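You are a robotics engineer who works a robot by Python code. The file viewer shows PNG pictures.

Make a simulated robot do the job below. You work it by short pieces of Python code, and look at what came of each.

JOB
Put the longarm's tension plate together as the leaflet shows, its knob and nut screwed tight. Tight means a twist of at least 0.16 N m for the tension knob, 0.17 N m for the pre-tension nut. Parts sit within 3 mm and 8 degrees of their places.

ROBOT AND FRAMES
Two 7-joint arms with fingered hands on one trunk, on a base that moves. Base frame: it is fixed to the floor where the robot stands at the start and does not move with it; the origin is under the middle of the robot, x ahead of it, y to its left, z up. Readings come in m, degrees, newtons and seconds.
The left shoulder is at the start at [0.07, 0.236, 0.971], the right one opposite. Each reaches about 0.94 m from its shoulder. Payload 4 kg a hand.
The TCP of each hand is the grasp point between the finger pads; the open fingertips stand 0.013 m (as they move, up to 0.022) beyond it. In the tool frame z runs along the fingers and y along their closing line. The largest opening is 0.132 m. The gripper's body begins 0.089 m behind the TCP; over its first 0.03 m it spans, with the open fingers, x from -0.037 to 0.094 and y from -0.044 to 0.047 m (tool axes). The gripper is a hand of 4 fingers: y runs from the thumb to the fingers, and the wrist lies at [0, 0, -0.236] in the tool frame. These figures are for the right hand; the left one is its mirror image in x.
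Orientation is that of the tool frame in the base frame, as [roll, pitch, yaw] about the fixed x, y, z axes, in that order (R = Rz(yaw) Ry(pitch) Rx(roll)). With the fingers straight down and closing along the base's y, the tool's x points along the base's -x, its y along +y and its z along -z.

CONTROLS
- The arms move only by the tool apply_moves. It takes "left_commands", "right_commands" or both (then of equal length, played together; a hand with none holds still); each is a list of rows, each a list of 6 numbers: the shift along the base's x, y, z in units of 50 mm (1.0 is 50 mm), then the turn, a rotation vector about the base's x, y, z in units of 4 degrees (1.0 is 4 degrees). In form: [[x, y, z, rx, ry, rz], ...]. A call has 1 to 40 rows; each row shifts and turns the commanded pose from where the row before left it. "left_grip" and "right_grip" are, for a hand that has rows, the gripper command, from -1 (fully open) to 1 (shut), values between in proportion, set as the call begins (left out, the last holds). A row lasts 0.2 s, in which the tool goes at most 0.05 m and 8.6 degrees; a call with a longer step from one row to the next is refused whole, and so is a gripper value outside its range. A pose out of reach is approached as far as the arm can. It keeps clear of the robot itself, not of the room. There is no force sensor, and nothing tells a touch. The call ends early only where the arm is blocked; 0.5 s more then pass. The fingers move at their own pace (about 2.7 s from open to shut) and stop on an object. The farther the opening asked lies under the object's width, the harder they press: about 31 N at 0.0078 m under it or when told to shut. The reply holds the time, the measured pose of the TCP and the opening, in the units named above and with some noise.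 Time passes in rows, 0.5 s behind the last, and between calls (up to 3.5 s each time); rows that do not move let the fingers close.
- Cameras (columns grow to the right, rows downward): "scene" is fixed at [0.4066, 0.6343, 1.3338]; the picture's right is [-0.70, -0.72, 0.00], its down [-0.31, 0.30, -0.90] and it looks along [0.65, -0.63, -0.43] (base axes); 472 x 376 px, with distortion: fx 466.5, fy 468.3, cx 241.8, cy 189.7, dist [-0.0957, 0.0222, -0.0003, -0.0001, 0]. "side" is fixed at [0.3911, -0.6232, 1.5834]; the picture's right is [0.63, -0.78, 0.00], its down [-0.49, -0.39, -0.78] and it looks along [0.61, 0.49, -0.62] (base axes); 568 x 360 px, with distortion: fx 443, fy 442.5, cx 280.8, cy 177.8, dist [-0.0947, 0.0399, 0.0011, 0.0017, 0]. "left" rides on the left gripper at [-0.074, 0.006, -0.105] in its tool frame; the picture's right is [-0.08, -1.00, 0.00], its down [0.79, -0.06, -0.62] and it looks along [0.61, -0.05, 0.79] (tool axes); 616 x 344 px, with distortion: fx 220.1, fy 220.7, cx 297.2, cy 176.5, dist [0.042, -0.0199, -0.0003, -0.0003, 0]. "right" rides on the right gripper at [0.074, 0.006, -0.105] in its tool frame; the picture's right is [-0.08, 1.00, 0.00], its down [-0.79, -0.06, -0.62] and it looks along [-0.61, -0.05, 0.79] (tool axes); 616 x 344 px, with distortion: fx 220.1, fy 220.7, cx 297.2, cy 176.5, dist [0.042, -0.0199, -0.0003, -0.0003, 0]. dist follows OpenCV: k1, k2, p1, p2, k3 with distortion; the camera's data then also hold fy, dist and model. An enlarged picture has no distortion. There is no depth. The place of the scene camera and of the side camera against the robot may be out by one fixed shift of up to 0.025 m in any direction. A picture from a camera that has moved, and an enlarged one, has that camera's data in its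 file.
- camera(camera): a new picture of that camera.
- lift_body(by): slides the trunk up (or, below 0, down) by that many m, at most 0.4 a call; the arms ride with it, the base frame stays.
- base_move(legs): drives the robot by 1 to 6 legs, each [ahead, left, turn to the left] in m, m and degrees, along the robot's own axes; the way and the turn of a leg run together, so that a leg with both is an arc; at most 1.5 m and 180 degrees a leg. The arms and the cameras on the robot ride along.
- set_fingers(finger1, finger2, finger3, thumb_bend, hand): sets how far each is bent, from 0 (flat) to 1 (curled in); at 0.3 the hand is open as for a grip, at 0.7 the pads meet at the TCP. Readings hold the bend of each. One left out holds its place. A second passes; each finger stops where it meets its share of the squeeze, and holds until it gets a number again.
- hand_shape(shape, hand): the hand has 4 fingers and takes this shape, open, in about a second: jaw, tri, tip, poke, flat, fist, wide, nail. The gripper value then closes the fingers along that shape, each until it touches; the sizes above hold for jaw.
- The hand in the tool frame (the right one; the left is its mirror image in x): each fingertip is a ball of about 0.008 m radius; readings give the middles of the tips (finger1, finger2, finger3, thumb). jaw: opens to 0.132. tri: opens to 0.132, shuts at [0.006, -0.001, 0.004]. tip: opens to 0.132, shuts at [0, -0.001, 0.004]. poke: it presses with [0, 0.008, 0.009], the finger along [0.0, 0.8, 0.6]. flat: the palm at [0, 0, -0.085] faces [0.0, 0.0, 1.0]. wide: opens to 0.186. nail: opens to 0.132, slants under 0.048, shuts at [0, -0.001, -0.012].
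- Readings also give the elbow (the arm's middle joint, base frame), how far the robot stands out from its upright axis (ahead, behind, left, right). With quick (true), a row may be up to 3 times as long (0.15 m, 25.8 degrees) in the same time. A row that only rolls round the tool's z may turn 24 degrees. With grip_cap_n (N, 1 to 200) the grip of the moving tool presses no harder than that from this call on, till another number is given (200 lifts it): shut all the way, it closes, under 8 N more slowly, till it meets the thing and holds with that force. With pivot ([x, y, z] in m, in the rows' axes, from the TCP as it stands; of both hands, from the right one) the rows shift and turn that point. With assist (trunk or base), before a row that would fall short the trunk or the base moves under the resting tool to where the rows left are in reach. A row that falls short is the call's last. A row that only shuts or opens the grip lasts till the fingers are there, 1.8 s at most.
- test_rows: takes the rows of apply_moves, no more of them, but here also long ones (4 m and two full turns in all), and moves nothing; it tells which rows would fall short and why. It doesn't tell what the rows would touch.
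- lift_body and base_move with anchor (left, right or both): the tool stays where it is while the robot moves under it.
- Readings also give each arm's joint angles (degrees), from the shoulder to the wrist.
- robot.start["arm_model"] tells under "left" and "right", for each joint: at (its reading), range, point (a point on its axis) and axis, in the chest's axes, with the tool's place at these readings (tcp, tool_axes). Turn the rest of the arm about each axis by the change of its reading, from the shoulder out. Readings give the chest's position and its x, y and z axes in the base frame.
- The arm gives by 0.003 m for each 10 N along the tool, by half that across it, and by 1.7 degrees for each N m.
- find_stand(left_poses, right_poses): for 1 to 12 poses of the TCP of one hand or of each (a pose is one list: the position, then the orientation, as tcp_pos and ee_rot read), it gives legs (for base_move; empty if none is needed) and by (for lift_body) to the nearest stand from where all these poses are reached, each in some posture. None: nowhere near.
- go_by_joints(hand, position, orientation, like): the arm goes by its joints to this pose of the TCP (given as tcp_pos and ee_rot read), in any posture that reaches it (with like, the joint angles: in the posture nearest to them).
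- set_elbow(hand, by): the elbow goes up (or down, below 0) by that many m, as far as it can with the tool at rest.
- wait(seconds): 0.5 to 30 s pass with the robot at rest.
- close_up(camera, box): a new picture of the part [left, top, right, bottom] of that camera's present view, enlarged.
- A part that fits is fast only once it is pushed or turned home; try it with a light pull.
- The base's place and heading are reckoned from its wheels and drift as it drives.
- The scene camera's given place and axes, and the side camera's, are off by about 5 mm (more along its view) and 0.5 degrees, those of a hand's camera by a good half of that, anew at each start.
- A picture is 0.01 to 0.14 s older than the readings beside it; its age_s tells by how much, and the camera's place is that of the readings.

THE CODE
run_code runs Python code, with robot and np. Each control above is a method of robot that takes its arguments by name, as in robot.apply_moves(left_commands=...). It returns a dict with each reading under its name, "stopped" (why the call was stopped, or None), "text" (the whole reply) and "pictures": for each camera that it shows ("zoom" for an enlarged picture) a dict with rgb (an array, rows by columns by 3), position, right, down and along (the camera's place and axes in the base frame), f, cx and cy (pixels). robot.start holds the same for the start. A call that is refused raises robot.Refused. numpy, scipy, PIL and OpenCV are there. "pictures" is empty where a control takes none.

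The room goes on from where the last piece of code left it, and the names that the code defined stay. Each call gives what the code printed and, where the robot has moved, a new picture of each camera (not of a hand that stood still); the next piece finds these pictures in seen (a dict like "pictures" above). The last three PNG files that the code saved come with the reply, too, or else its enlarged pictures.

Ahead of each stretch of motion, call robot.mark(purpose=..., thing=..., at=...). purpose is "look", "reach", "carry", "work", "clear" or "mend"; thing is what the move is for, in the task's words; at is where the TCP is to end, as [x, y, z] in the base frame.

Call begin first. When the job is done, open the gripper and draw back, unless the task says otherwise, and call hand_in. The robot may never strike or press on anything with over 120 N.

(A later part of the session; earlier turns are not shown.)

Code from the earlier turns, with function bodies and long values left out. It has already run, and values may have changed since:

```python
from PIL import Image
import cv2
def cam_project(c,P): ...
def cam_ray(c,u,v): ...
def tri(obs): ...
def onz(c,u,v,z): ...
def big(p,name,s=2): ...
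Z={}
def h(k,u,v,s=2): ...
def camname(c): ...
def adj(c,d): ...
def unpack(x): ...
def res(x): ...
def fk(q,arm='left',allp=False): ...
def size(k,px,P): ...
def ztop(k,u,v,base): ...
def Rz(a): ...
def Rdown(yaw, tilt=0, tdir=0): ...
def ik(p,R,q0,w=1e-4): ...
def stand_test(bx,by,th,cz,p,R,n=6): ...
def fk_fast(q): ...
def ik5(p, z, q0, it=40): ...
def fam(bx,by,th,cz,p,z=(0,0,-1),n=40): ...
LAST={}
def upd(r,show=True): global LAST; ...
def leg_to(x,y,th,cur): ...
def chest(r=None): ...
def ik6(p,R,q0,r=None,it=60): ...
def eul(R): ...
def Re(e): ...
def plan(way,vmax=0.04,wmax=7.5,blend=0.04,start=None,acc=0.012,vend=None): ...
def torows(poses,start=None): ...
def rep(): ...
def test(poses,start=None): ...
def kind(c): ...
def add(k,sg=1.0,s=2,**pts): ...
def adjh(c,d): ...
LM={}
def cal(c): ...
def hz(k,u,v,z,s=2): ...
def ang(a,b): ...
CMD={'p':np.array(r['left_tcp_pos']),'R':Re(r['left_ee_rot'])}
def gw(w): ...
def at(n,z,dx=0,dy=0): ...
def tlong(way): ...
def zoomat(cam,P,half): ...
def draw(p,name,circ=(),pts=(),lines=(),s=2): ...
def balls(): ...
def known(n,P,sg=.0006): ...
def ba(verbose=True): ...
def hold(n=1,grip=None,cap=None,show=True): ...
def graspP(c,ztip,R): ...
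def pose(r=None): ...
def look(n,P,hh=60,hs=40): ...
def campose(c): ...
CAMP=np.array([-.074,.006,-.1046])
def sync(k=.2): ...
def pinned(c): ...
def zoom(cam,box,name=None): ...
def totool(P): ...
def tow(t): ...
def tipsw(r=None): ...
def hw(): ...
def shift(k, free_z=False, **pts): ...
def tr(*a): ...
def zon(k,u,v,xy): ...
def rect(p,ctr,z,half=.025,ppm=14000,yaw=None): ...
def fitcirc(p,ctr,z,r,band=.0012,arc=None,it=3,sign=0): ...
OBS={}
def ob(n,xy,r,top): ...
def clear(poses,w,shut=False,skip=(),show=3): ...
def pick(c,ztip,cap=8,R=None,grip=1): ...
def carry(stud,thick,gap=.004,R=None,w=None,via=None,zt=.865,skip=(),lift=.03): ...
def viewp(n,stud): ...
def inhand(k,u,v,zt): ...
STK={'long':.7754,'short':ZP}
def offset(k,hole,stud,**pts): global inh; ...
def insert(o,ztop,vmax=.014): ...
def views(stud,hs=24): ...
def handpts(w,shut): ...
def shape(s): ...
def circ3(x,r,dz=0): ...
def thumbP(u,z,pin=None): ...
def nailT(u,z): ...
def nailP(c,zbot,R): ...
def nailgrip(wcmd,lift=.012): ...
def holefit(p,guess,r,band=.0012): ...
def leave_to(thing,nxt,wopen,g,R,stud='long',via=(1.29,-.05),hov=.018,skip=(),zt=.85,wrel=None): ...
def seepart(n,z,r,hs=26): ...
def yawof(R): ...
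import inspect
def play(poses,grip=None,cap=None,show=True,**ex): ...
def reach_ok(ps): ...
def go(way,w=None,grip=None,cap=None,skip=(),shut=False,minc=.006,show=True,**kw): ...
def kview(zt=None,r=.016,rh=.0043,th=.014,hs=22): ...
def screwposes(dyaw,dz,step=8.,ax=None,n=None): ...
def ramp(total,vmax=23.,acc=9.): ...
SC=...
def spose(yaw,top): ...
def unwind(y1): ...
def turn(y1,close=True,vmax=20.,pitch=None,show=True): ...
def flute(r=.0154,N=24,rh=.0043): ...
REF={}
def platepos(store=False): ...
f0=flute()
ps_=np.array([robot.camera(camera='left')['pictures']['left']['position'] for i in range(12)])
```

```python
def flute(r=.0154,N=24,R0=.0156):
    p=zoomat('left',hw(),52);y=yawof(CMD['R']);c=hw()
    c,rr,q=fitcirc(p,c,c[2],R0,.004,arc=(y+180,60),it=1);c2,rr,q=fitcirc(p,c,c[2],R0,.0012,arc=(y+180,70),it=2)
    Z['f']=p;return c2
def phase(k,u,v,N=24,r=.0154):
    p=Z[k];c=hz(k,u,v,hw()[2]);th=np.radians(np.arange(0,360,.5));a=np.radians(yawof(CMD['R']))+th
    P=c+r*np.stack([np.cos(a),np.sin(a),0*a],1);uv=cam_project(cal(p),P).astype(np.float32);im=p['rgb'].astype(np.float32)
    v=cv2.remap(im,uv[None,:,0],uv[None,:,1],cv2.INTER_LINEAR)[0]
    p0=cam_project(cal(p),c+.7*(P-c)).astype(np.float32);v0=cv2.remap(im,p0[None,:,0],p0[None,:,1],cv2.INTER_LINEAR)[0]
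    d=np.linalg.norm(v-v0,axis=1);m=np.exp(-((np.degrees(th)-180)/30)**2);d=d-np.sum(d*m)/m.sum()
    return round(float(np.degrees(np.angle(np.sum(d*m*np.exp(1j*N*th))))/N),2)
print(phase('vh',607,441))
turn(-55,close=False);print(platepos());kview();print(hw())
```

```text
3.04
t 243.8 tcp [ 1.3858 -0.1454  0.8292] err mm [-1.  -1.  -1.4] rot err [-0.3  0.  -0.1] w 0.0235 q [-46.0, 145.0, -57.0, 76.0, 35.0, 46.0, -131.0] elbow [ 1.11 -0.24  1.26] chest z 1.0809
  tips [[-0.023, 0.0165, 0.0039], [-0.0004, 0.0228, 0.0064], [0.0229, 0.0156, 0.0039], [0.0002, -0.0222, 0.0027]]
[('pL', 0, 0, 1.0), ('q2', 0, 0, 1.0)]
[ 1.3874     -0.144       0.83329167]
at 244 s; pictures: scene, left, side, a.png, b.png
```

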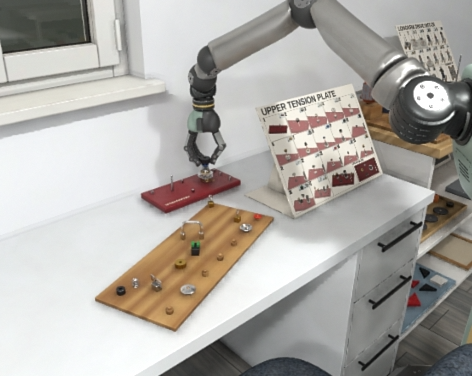

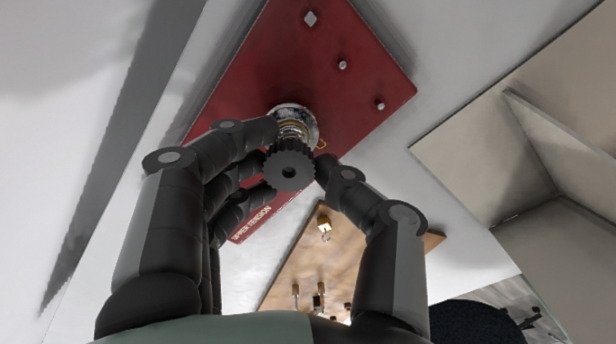

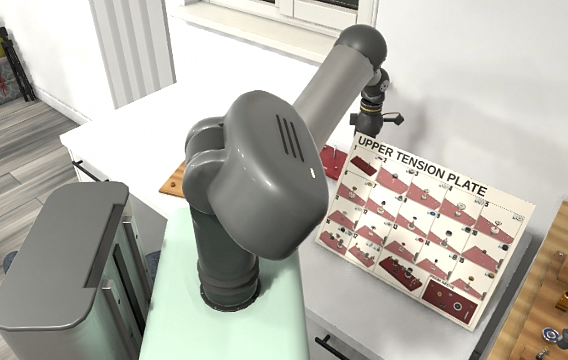

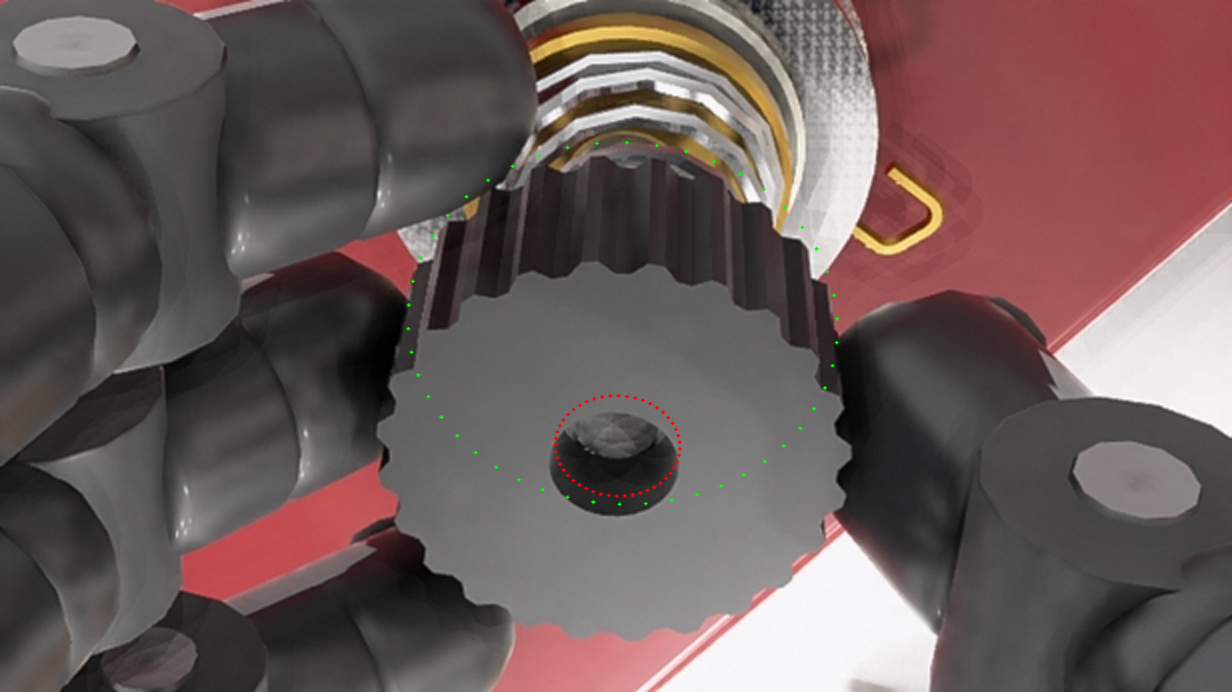

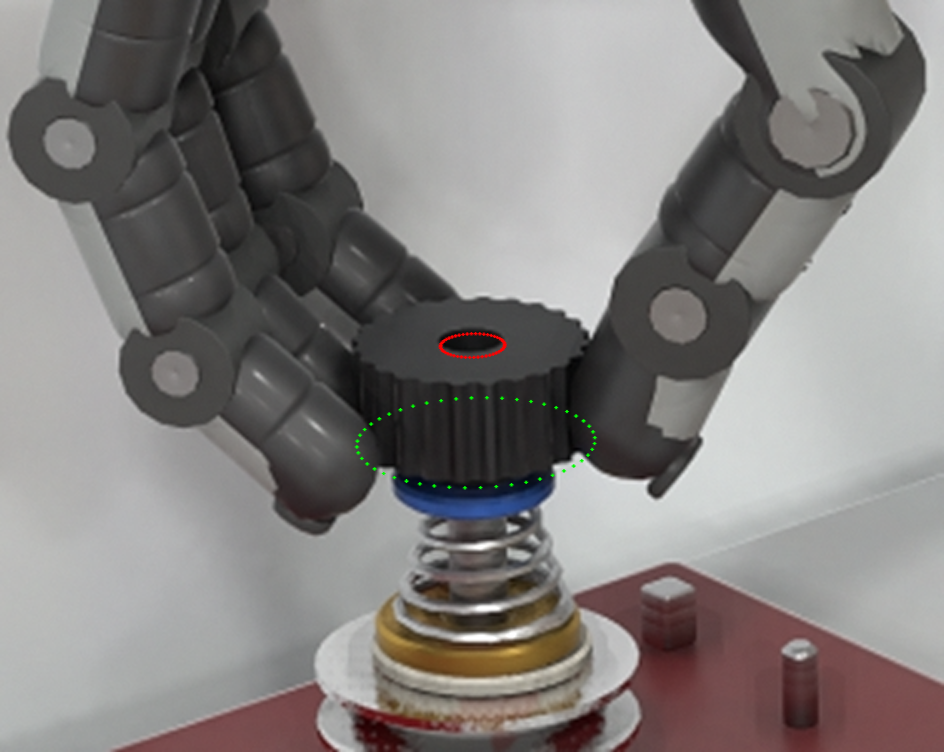

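```python
def gam(p,g=.5):
    q=dict(p);q['rgb']=np.clip((p['rgb'].astype(float)/255)**g*255,0,255).astype(np.uint8);return q
def avgzoom(cam,P,half,n=1):
    return zoomat(cam,P,half)
Z['g']=zoomat('scene',at('long',.818),12);draw(gam(Z['g']),'a.png');print(Z['g']['rgb'].shape,Z['g']['f'])
print(phase('vh',614,464))
print(zon('vs',470,340.5,LM['long']))
draw(gam(Z['g']),'b.png',[(at('long',.8343),.016,'h',(255,0,0)),(at('long',.8203),.016,'h',(0,255,0)),(at('long',.8163),.009,'h',(255,255,0)),(at('long',.8145),.0102,'h',(255,0,255))])
```

```text
(376, 472, 3) 6950.8
1.17
[ 1.38685191 -0.14318965  0.83428047]
at 244 s; pictures: a.png, b.png
```

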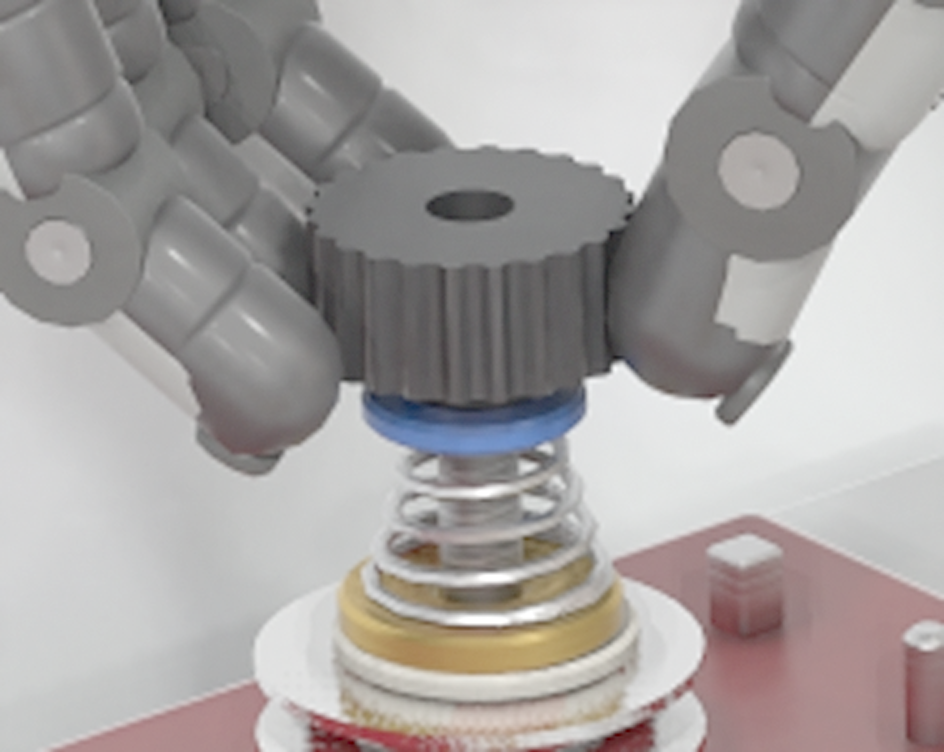

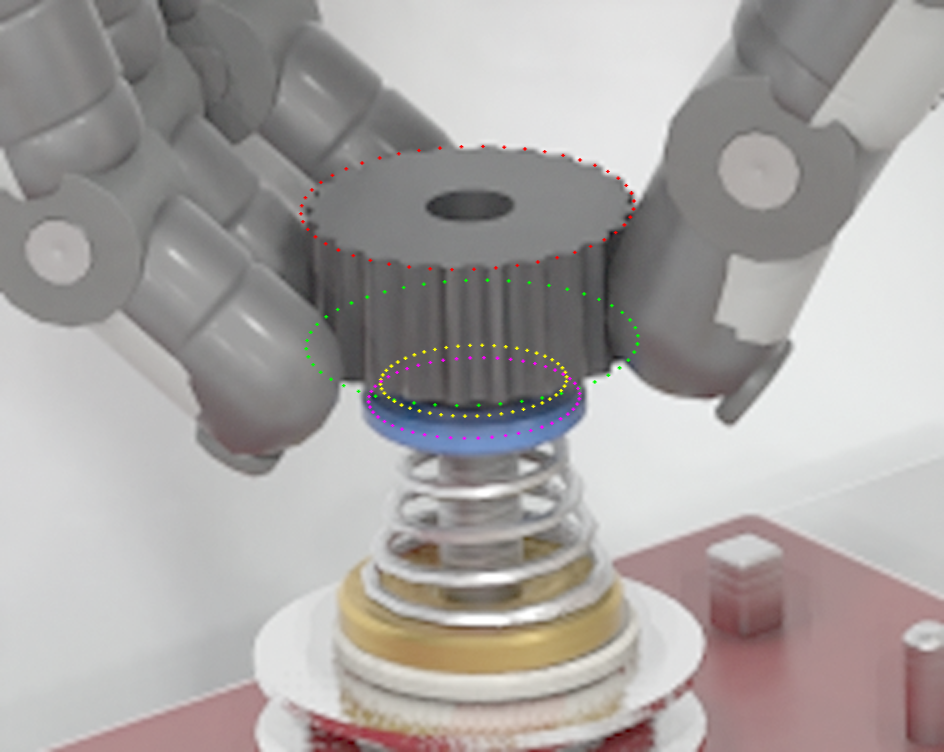

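```python
def snap(): return robot.camera(camera='left')['pictures']['left']
def lmpix(names=('q1','q2','pR')):
    out={}
    for n in names:
        p=zoomat('left',LM[n],52);out[n]=p
    return out
SC['cap']=20;SC['top']+=.0008
hold(2,grip=gw(SC['wc']),cap=20)
turn(-67,close=False,vmax=4,pitch=0);print(platepos());kview();print(hw())
```

```text
t 244.7 tcp [ 1.386  -0.1455  0.8291] err mm [-0.8 -1.1 -1.5] rot err [-0.2  0.1 -0.3] w 0.0232 q [-46.0, 145.0, -57.0, 76.0, 35.0, 47.0, -131.0] elbow [ 1.1  -0.24  1.26] chest z 1.0809
  tips [[-0.023, 0.0165, 0.0039], [-0.0004, 0.0228, 0.0064], [0.023, 0.0146, 0.0043], [0.0002, -0.0222, 0.0027]]
t 245.8 tcp [ 1.385  -0.1425  0.8302] err mm [-1.8  1.8 -1.2] rot err [-0.1 -0.   0. ] w 0.0237 q [-47.0, 146.0, -59.0, 76.0, 39.0, 45.0, -140.0] elbow [ 1.11 -0.24  1.26] chest z 1.0809
  tips [[-0.0233, 0.0171, 0.004], [-0.0004, 0.0228, 0.0064], [0.0231, 0.0161, 0.0046], [0.0006, -0.0212, 0.0032]]
[('pL', 0, 0, 1.0), ('q2', 0, 0, 1.0)]
[ 1.3874     -0.144       0.83409167]
at 246 s; pictures: scene, left, side, a.png, b.png
```

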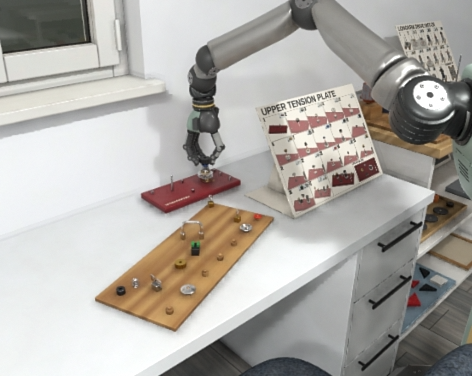

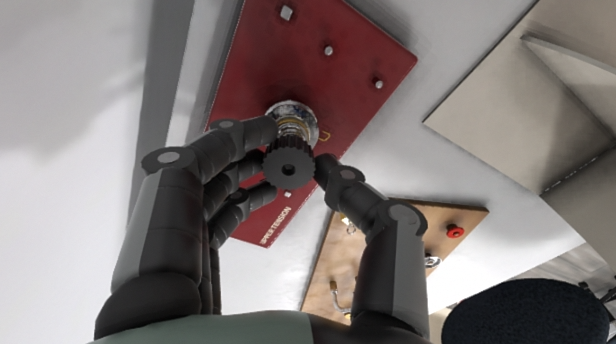

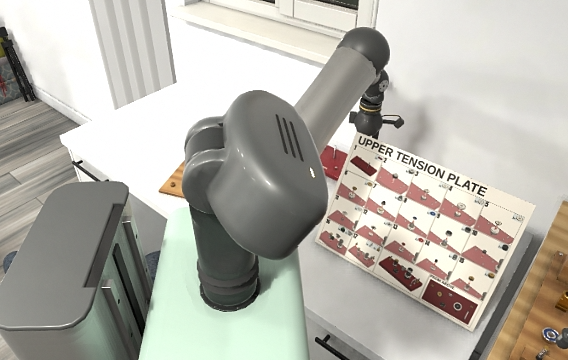

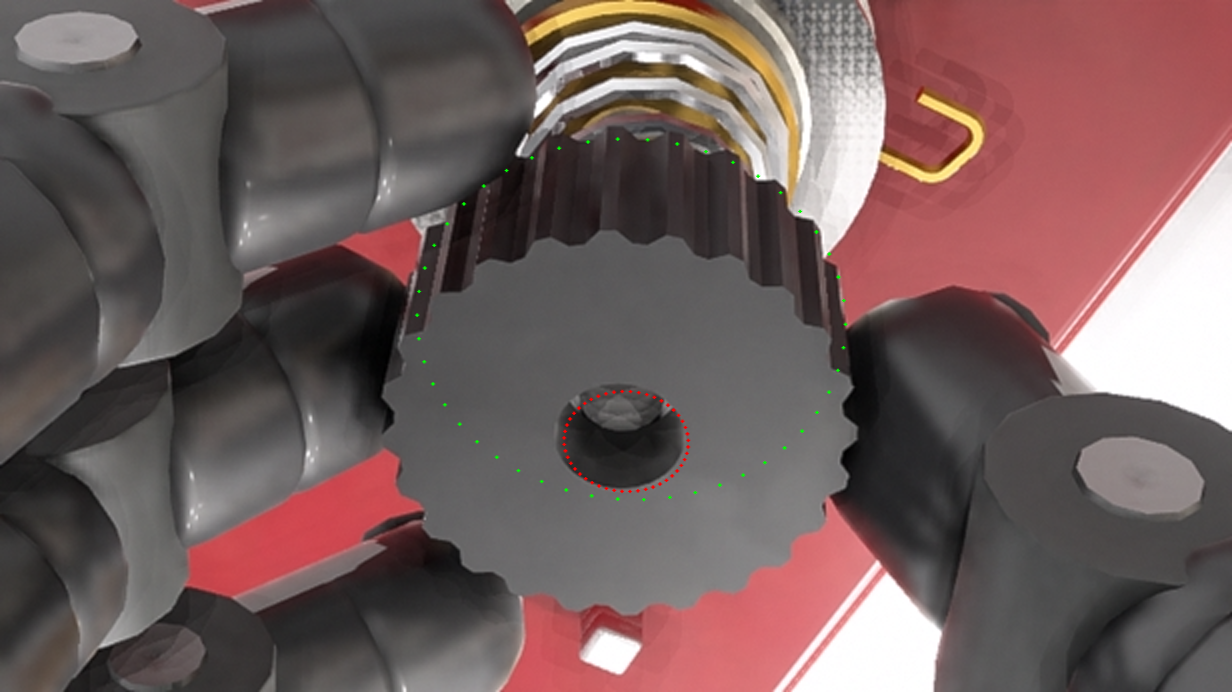

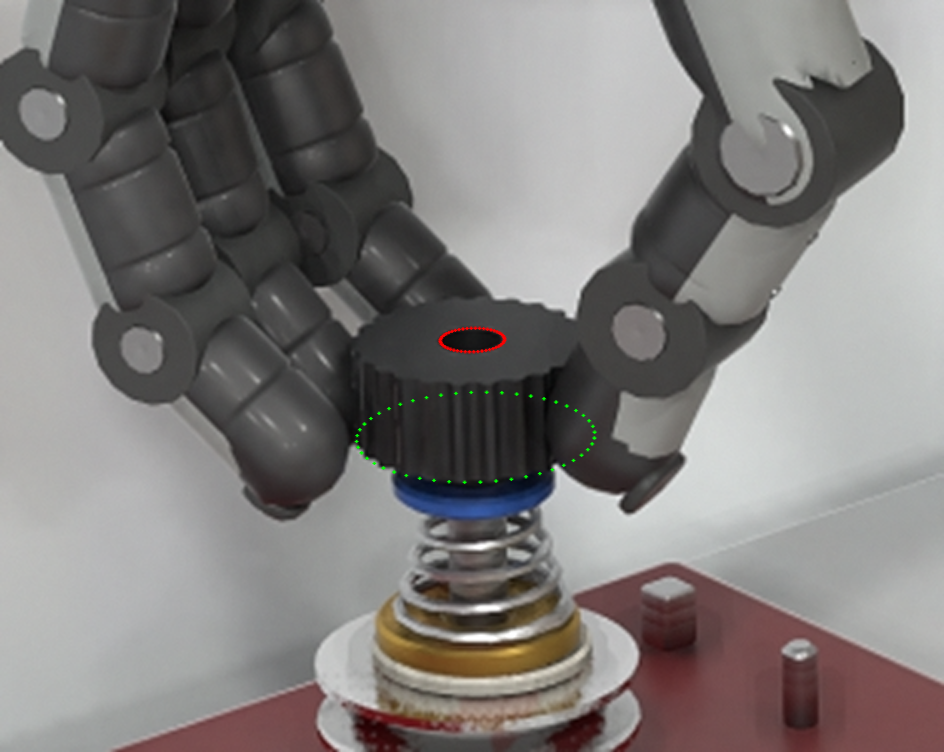

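```python
print(phase('vh',620,436))
SC['cap']=31;SC['wc']=.012
hold(2,grip=gw(SC['wc']),cap=31)
turn(-78,close=False,vmax=4,pitch=0);print(platepos());kview()
def ringshot():
    return [zoom('left',b) for b in ([215,0,420,115],[400,60,605,175],[20,0,225,115])]
A=ringshot();draw(A[0],'c.png')
```

```text
-1.82
t 246.5 tcp [ 1.3835 -0.1436  0.8294] err mm [-3.3  0.7 -2. ] rot err [-0.   0.1 -0. ] w 0.0197 q [-48.0, 146.0, -59.0, 76.0, 39.0, 45.0, -141.0] elbow [ 1.11 -0.24  1.26] chest z 1.0809
  tips [[-0.0231, 0.0092, 0.0017], [0.0002, 0.0243, 0.0066], [0.0233, 0.0031, -0.0002], [-0.0001, -0.0178, 0.0028]]
t 247.4 tcp [ 1.384  -0.1441  0.8293] err mm [-2.7  0.  -2.1] rot err [-0.   0.1  0.4] w 0.0196 q [-49.0, 146.0, -61.0, 75.0, 43.0, 44.0, -149.0] elbow [ 1.11 -0.25  1.25] chest z 1.0809
  tips [[-0.0234, 0.0079, 0.0023], [0.0002, 0.0243, 0.0066], [0.0232, 0.0022, -0.0002], [-0.0001, -0.0178, 0.0028]]
[('pL', 0, 0, 1.0), ('q2', 0, 0, 1.0)]
at 247 s; pictures: scene, left, side, a.png, b.png, c.png
```

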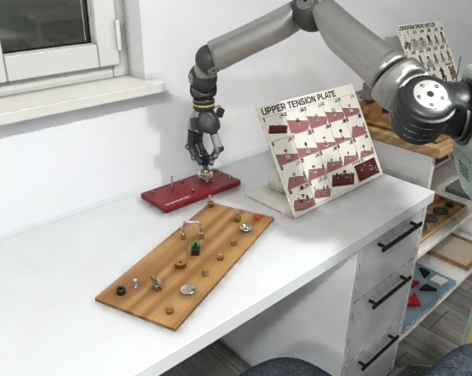

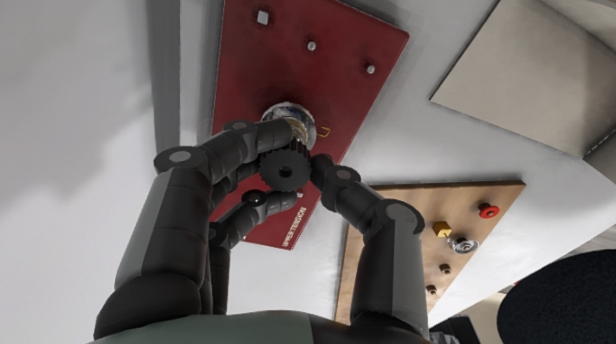

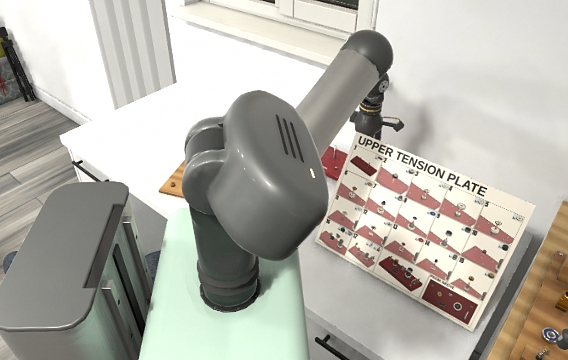

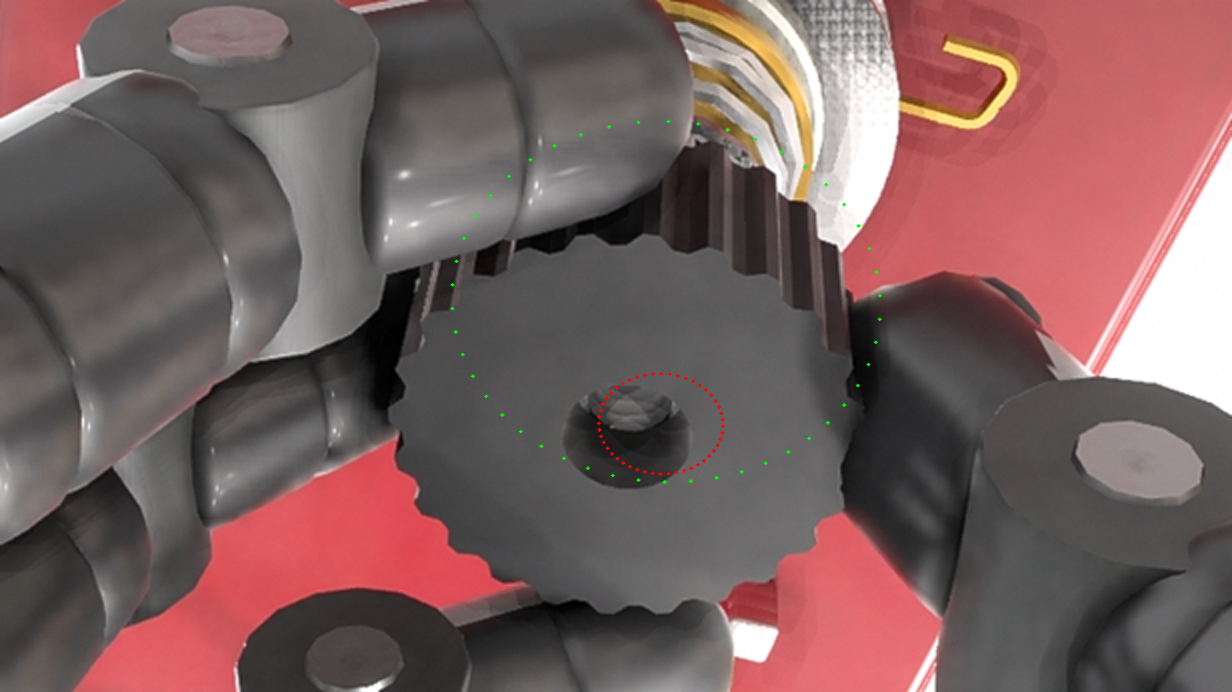

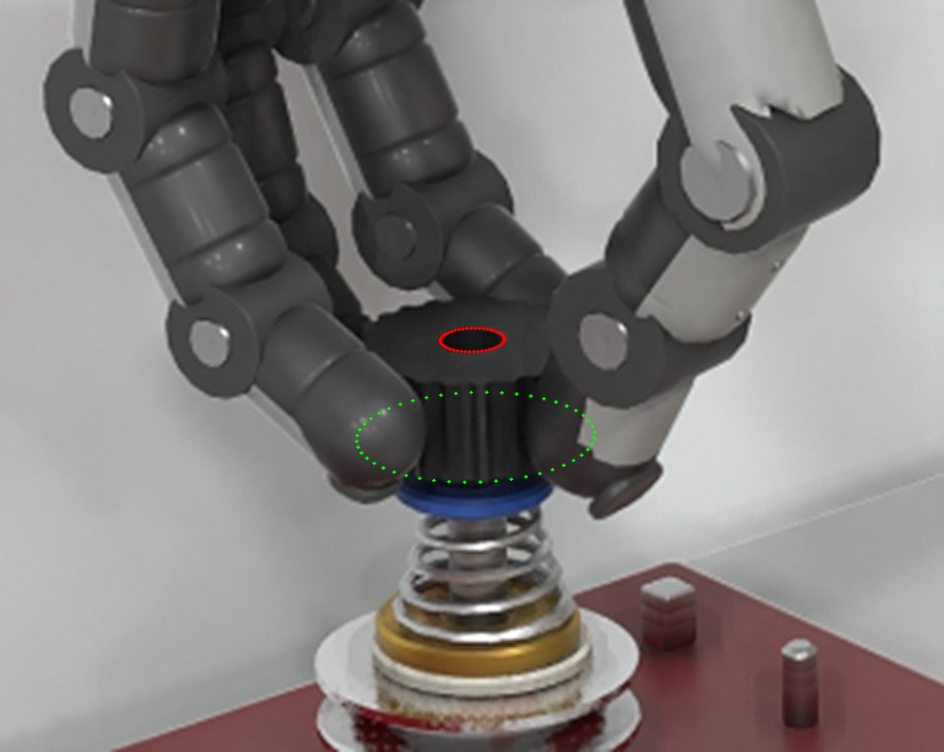

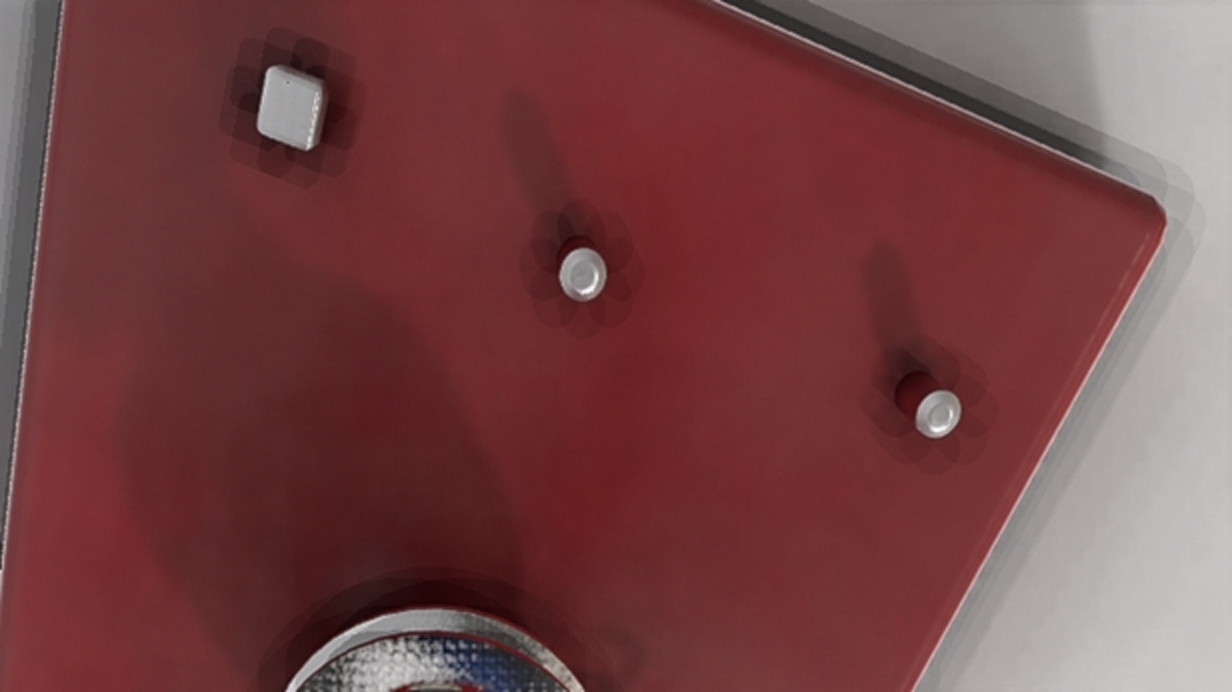

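```python
print(phase('vh',627,437))
A0=snap()
robot.mark(purpose='clear',thing='tension knob',at=(CMD['p']+[0,0,.05]).tolist())
hold(2,grip=gw(.05),cap=8)
B=ringshot();B0=snap();kview()
def relpose(A,B):
    X=[];out=[]
    for a,b in zip(A,B):
        ga,gb=[cv2.cvtColor(p['rgb'],cv2.COLOR_RGB2GRAY) for p in (a,b)]
        pts=cv2.goodFeaturesToTrack(cv2.GaussianBlur(ga,(0,0),1.2),25,.04,12)
        if pts is None:continue
        q,st,er=cv2.calcOpticalFlowPyrLK(ga,gb,pts,None,winSize=(25,25),maxLevel=3)
        for p_,q_,s_,e_ in zip(pts[:,0],q[:,0],st[:,0],er[:,0]):
            if s_:out.append((a,b,p_,q_,e_))
    return out
F=relpose(A,B);print(len(F))
draw(B[0],'c.png');Image.fromarray(np.vstack([np.hstack([p['rgb'] for p in A]),np.hstack([p['rgb'] for p in B])])).save('b.png')
```

```text
-0.11
t 249.1 tcp [ 1.3864 -0.1437  0.8297] err mm [-0.3  0.4 -1.7] rot err [-0.1  0.2 -0.1] w 0.0506 q [-49.0, 146.0, -60.0, 75.0, 43.0, 45.0, -149.0] elbow [ 1.11 -0.24  1.25] chest z 1.0809
  tips [[-0.0237, 0.0335, 0.005], [0.0005, 0.0329, 0.0047], [0.0235, 0.0317, 0.0047], [-0.0002, -0.0351, 0.003]]
53
at 249 s; pictures: scene, left, side, a.png, c.png, b.png
```

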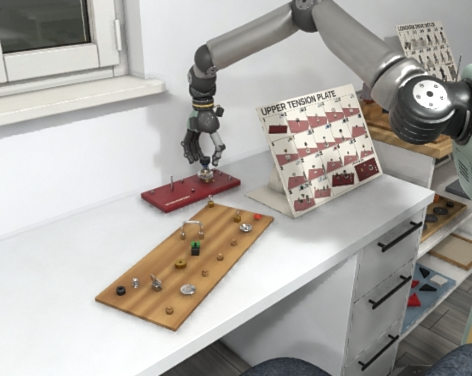

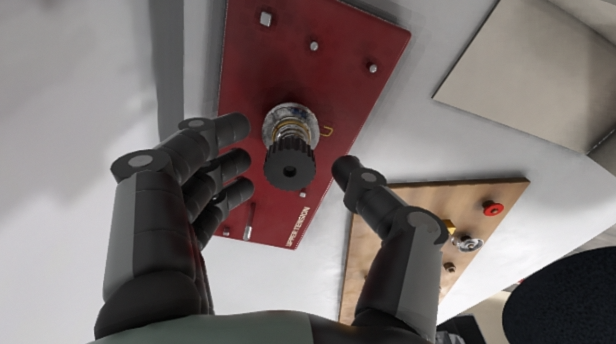

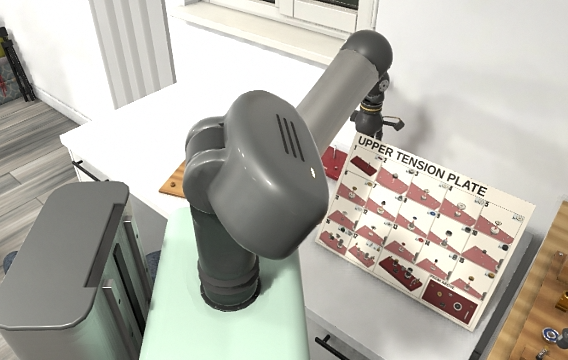

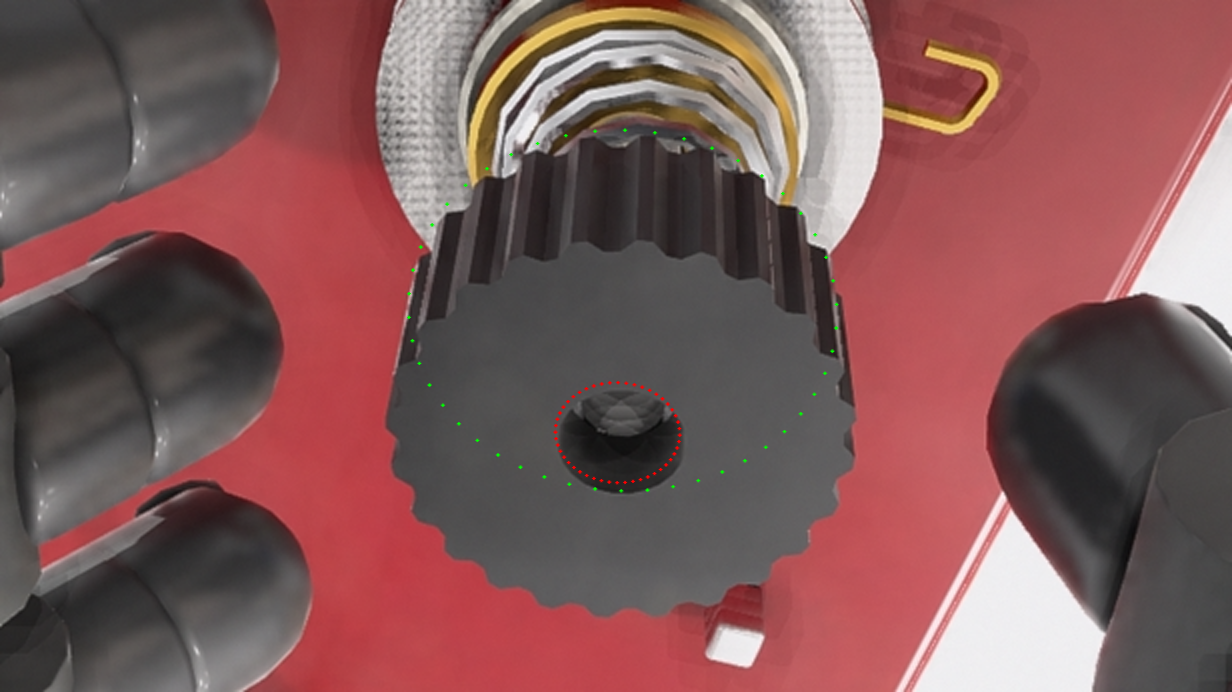

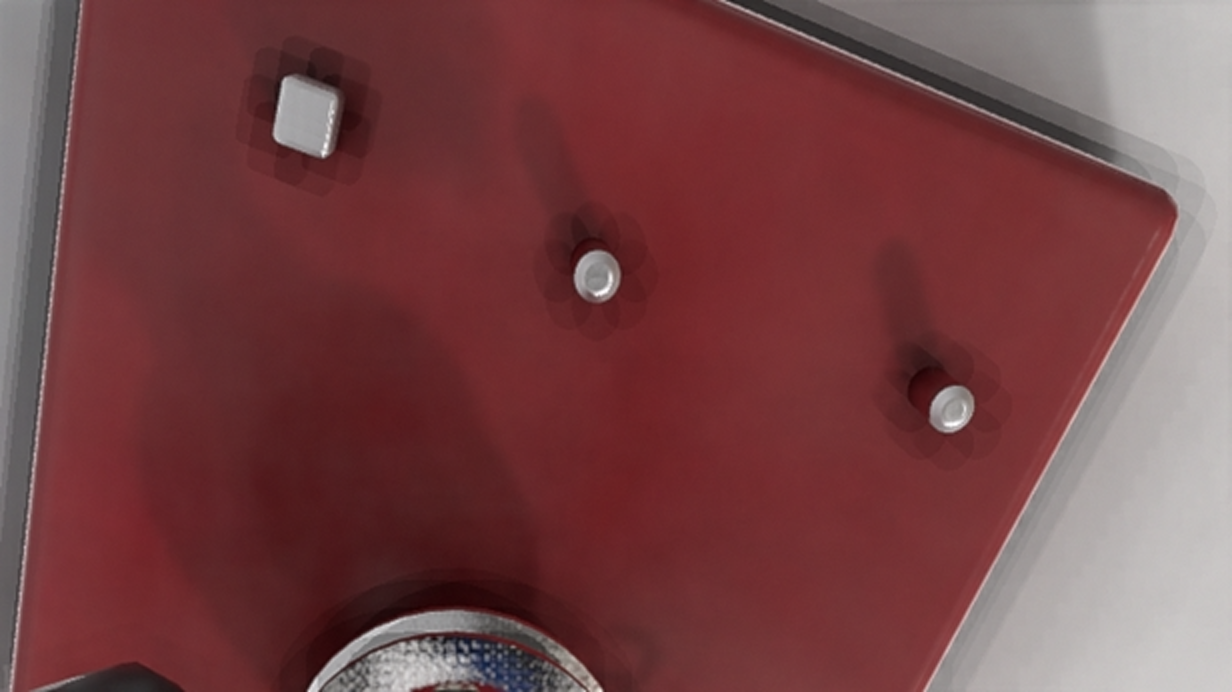

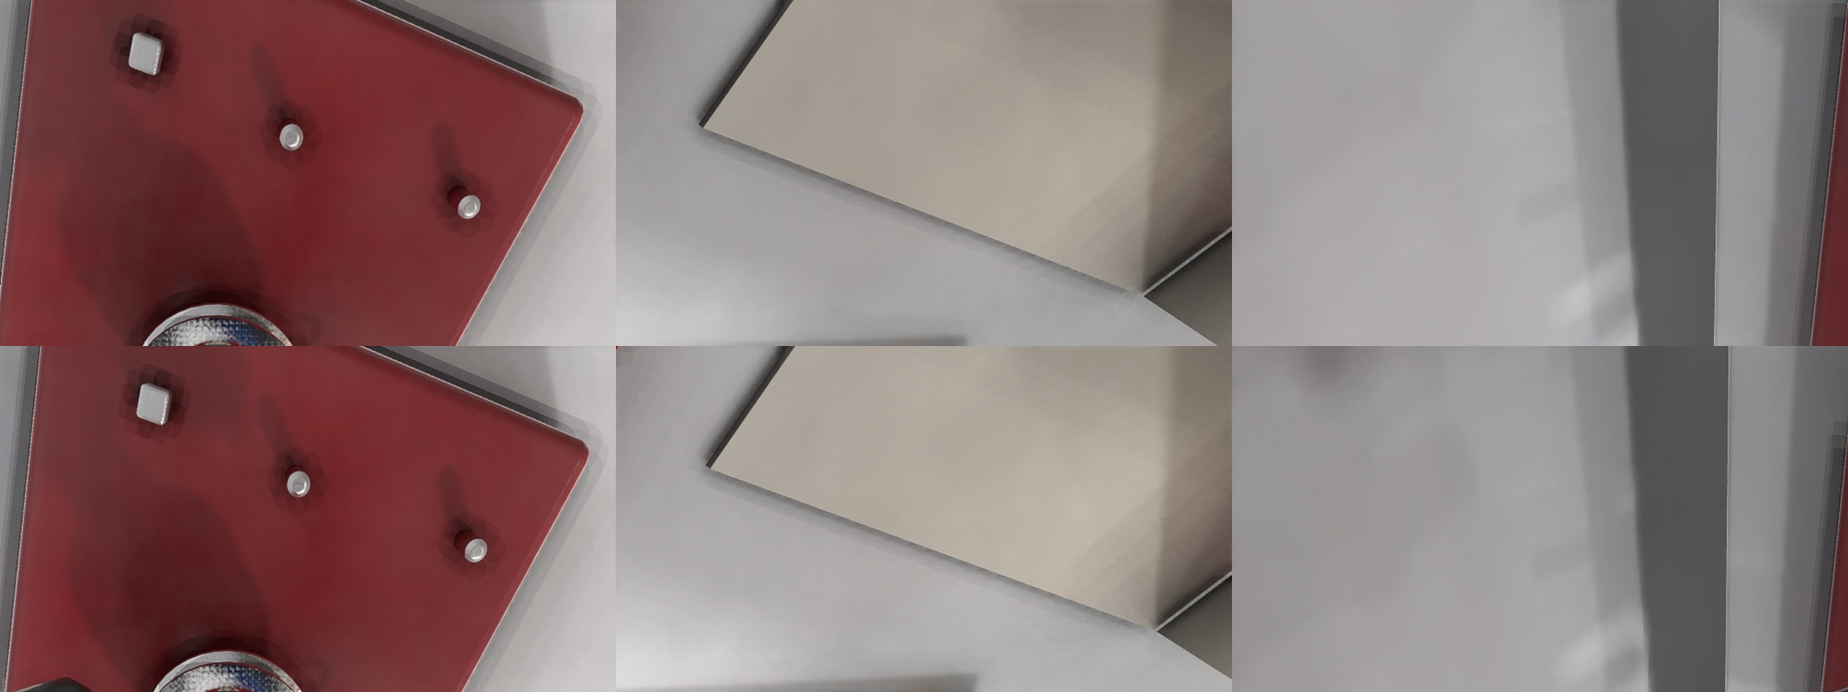

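```python
def rigid2(Pa,Pb):
    a=Pa-Pa.mean(0);b=Pb-Pb.mean(0);return np.degrees(np.arctan2(np.sum(a[:,0]*b[:,1]-a[:,1]*b[:,0]),np.sum(a*b)))
Z['A']=A[0];Z['B']=B[0]
Pa=np.array([hz('A',*p,.771)[:2] for p in [(292,108),(583,274),(938,414)]]);Pb=np.array([hz('B',*p,.771)[:2] for p in [(307,116),(597,276),(951,409)]])
d=rigid2(Pa,Pb);print('give deg',d,'torque',d/1.7)
```

```text
give deg 0.8102008634611667 torque 0.47658874321245104
at 249 s; pictures: none, as the robot has not moved
```

```python
STK['long']=.8343;OBS['Lstack2']=(LM['long'][:2].copy(),.016,.8345)
W=CMD['p']+[0,0,.236]
cs=[(W,.04,'ball',(255,0,0)),(W-[0,0,.06],.04,'h',(0,255,0)),(W-[0,0,.10],.04,'h',(0,255,0))]
ls=[([1.46,-.085,1.05],[1.46,.5,1.05]),([1.46,-.085,1.02],[1.46,.5,1.02]),([1.46,-.085,1.05],[1.56,-.085,1.05]),([1.46,-.085,1.02],[1.46,-.085,1.05])]
Z['a']=zoom('scene',[110,40,260,160]);draw(Z['a'],'a.png',cs,lines=ls)
Z['b']=zoom('side',[280,20,450,128]);draw(Z['b'],'b.png',cs,lines=ls)
```

```text
at 249 s; pictures: a.png, b.png
```

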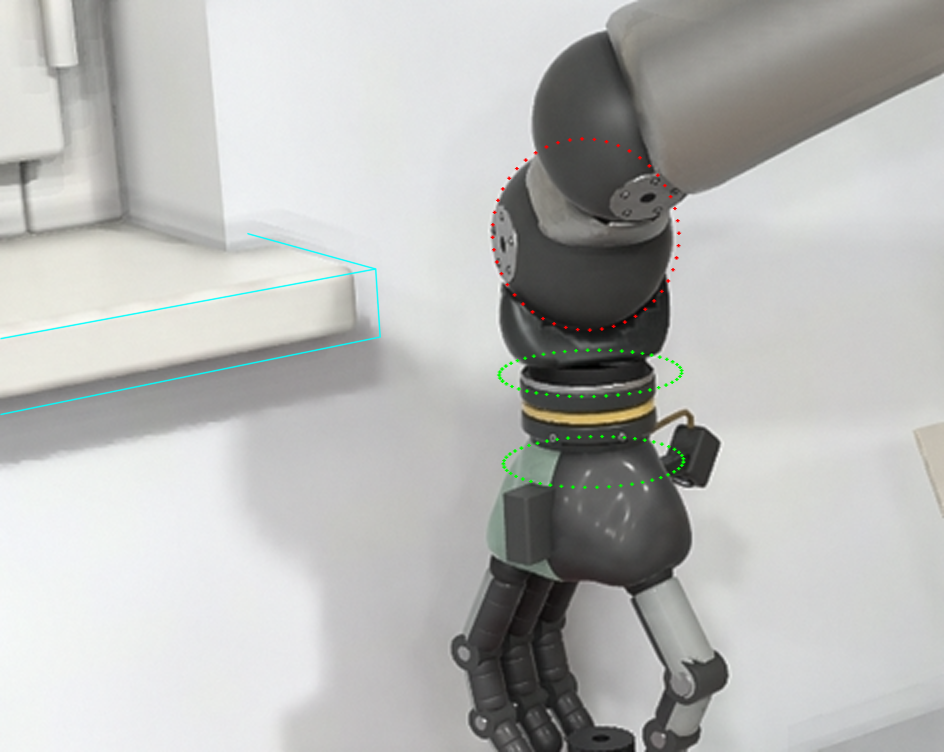

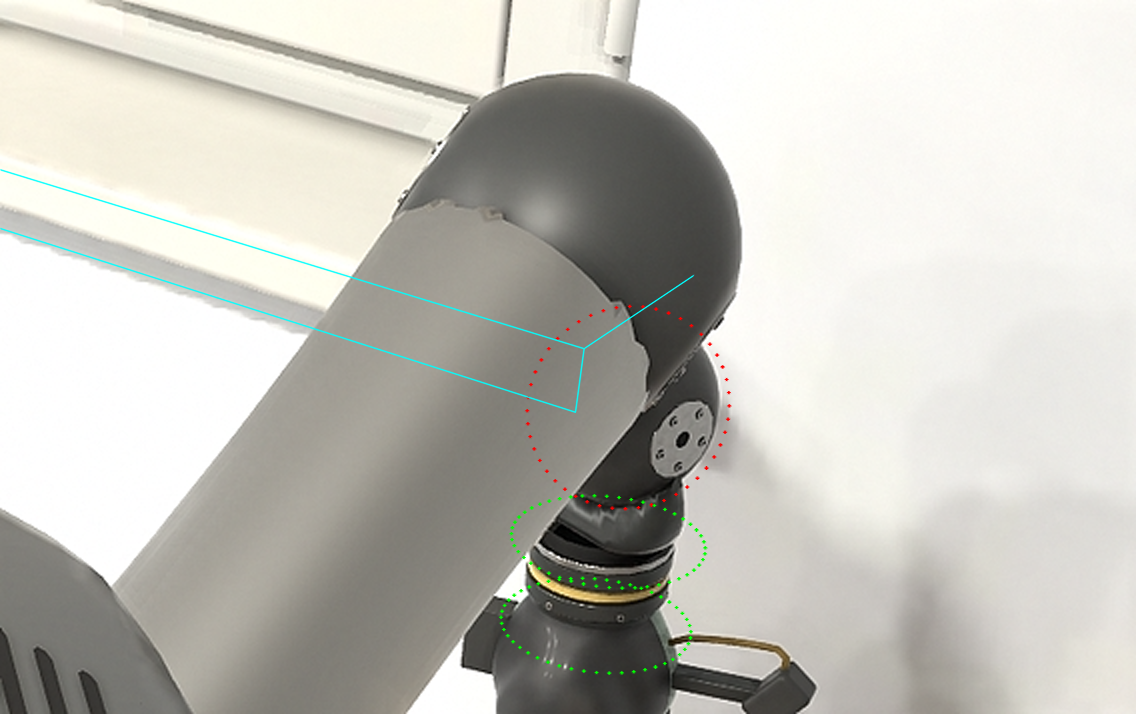

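```python
def armpts(q,r=None):
    o,C=chest(r);a,B,pts,ax=fk_fast(np.array(q,float));return pts@C.T+o,ax@C.T,C@a+o
pts,ax,t=armpts(LAST['left_joint angles']);print(pts.round(3),t.round(4))
cs=[(pts[5],.04,'ball',(255,0,0)),(pts[4],.036,'ball',(0,255,0)),(pts[3],.05,'ball',(0,255,0))]
Z['a']=zoom('scene',[130,0,330,160]);draw(Z['a'],'a.png',cs,lines=[(pts[3],pts[4])])
def dsill(P,x0=1.46,y0=-.08): return np.linalg.norm([max(x0-P[0],0),max(y0-P[1],0),max(abs(P[2]-1.036)-.015,0)])
o_,C_=chest()
for n,z in [('short',.765),('short',.81),('pM',.77),('pL',.77),('pF',.77)]:
    f=fam(o_[0],o_[1],-48.3,o_[2],at(n,z),n=40);f=sorted(f,key=lambda t:t[1][4]);print(n,z)
    for m,q,e in f[::max(1,len(f)//6)]:
        pts,ax,t=armpts(q);print('  ',q[:6],'elbow',e,'ball5',pts[4].round(3),'clear',round((dsill(pts[4])-.038)*1e3),round((dsill(pts[5])-.04)*1e3))
```

```text
[[ 0.753 -0.277  1.081]
 [ 0.808 -0.229  1.081]
 [ 0.895 -0.239  1.138]
 [ 1.113 -0.247  1.248]
 [ 1.334 -0.123  1.124]
 [ 1.386 -0.141  1.068]
 [ 1.386 -0.141  1.013]] [ 1.386  -0.1426  0.8318]
short 0.765
   [ 124.   78. -147.   40.  -80.   22.] elbow [ 1.12 -0.07  1.11] ball5 [ 1.397 -0.066  1.073] clear 28 22
   [-35. 109. -11.  53. -59.  40.] elbow [ 1.11 -0.07  1.15] ball5 [ 1.378 -0.078  1.056] clear 44 25
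   [-33. 113. -23.  58. -46.  45.] elbow [ 1.11 -0.08  1.17] ball5 [ 1.366 -0.075  1.049] clear 56 27
   [-33. 116. -29.  60. -37.  47.] elbow [ 1.11 -0.09  1.18] ball5 [ 1.361 -0.072  1.052] clear 61 23
   [-35. 120. -36.  63. -23.  50.] elbow [ 1.11 -0.1   1.2 ] ball5 [ 1.353 -0.069  1.051] clear 69 22
   [-41. 125. -46.  65.   4.  51.] elbow [ 1.12 -0.13  1.2 ] ball5 [ 1.343 -0.052  1.049] clear 79 23
   [-53. 128. -56.  60.  37.  47.] elbow [ 1.13 -0.16  1.18] ball5 [ 1.346 -0.025  1.054] clear 76 21
short 0.81
   [-31. 110.  -6.  49. -71.  38.] elbow [ 1.11 -0.07  1.16] ball5 [ 1.387 -0.083  1.11 ] clear 56 18
   [-30. 110.  -9.  50. -68.  39.] elbow [ 1.11 -0.07  1.17] ball5 [ 1.384 -0.078  1.103] clear 54 19
   [-27. 119. -31.  60. -43.  50.] elbow [ 1.1  -0.09  1.21] ball5 [ 1.364 -0.079  1.098] clear 69 18
   [-28. 122. -37.  63. -31.  52.] elbow [ 1.1  -0.1   1.22] ball5 [ 1.355 -0.075  1.095] clear 76 18
   [-31. 126. -45.  66. -12.  54.] elbow [ 1.1  -0.12  1.23] ball5 [ 1.345 -0.064  1.092] clear 85 19
   [-38. 129. -54.  66.  13.  54.] elbow [ 1.11 -0.14  1.23] ball5 [ 1.337 -0.04   1.088] clear 91 21
   [-39. 130. -55.  65.  17.  54.] elbow [ 1.11 -0.15  1.23] ball5 [ 1.34  -0.041  1.096] clear 90 17
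   [-43. 130. -58.  64.  28.  53.] elbow [ 1.12 -0.15  1.22] ball5 [ 1.338 -0.029  1.089] clear 90 20
pM 0.77
   [ 111.   70. -141.   34.  -78.   30.] elbow [ 1.14 -0.12  1.11] ball5 [ 1.417 -0.122  1.07 ] clear 25 0
   [-46. 116.  -8.  53. -48.  47.] elbow [ 1.13 -0.12  1.16] ball5 [ 1.389 -0.129  1.056] clear 48 0
   [-44. 123. -26.  60. -23.  52.] elbow [ 1.13 -0.13  1.19] ball5 [ 1.373 -0.122  1.052] clear 59 0
   [-46. 127. -36.  61.  -2.  53.] elbow [ 1.13 -0.15  1.2 ] ball5 [ 1.367 -0.105  1.056] clear 58 -5
   [-48. 128. -39.  61.   5.  53.] elbow [ 1.13 -0.16  1.2 ] ball5 [ 1.366 -0.098  1.053] clear 58 -3
   [-56. 131. -49.  58.  33.  51.] elbow [ 1.14 -0.18  1.18] ball5 [ 1.367 -0.076  1.054] clear 55 -1
   [-64. 131. -56.  51.  52.  46.] elbow [ 1.15 -0.19  1.16] ball5 [ 1.376 -0.058  1.06 ] clear 46 -2
pL 0.77
   [-55. 111. -10.  37. -47.  58.] elbow [ 1.13 -0.1   1.13] ball5 [ 1.393 -0.041  1.044] clear 29 1
   [-52. 111. -14.  39. -43.  58.] elbow [ 1.13 -0.1   1.13] ball5 [ 1.388 -0.036  1.043] clear 34 2
   [-48. 113. -23.  43. -33.  58.] elbow [ 1.12 -0.09  1.14] ball5 [ 1.382 -0.034  1.046] clear 40 -2
   [-45. 115. -32.  47. -20.  59.] elbow [ 1.12 -0.1   1.15] ball5 [ 1.372 -0.025  1.046] clear 50 -2
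   [-48. 117. -44.  48.  11.  59.] elbow [ 1.12 -0.11  1.16] ball5 [1.359 0.004 1.042] clear 63 0
   [-52. 117. -48.  45.  26.  59.] elbow [ 1.13 -0.11  1.15] ball5 [1.358 0.019 1.045] clear 64 -1
   [-58. 116. -50.  40.  40.  58.] elbow [ 1.13 -0.11  1.13] ball5 [1.359 0.034 1.045] clear 63 0
pF 0.77
   [ 22.  96. -32.  66. -84.   9.] elbow [ 1.08 -0.01  1.11] ball5 [ 1.35  -0.082  1.081] clear 76 68
   [ -5. 109. -29.  74. -62.  27.] elbow [ 1.08 -0.03  1.18] ball5 [ 1.333 -0.103  1.072] clear 92 68
   [ -8. 112. -31.  75. -56.  31.] elbow [ 1.08 -0.04  1.19] ball5 [ 1.33  -0.103  1.073] clear 95 66
   [-16. 119. -37.  79. -39.  37.] elbow [ 1.08 -0.07  1.22] ball5 [ 1.318 -0.102  1.063] clear 106 69
   [-22. 125. -42.  81. -25.  40.] elbow [ 1.09 -0.1   1.24] ball5 [ 1.311 -0.099  1.066] clear 113 67
   [-33. 132. -50.  82.   1.  42.] elbow [ 1.1  -0.15  1.25] ball5 [ 1.304 -0.084  1.062] clear 119 67
   [-52. 139. -62.  79.  39.  37.] elbow [ 1.13 -0.21  1.22] ball5 [ 1.306 -0.061  1.062] clear 116 70
at 249 s; pictures: a.png
```

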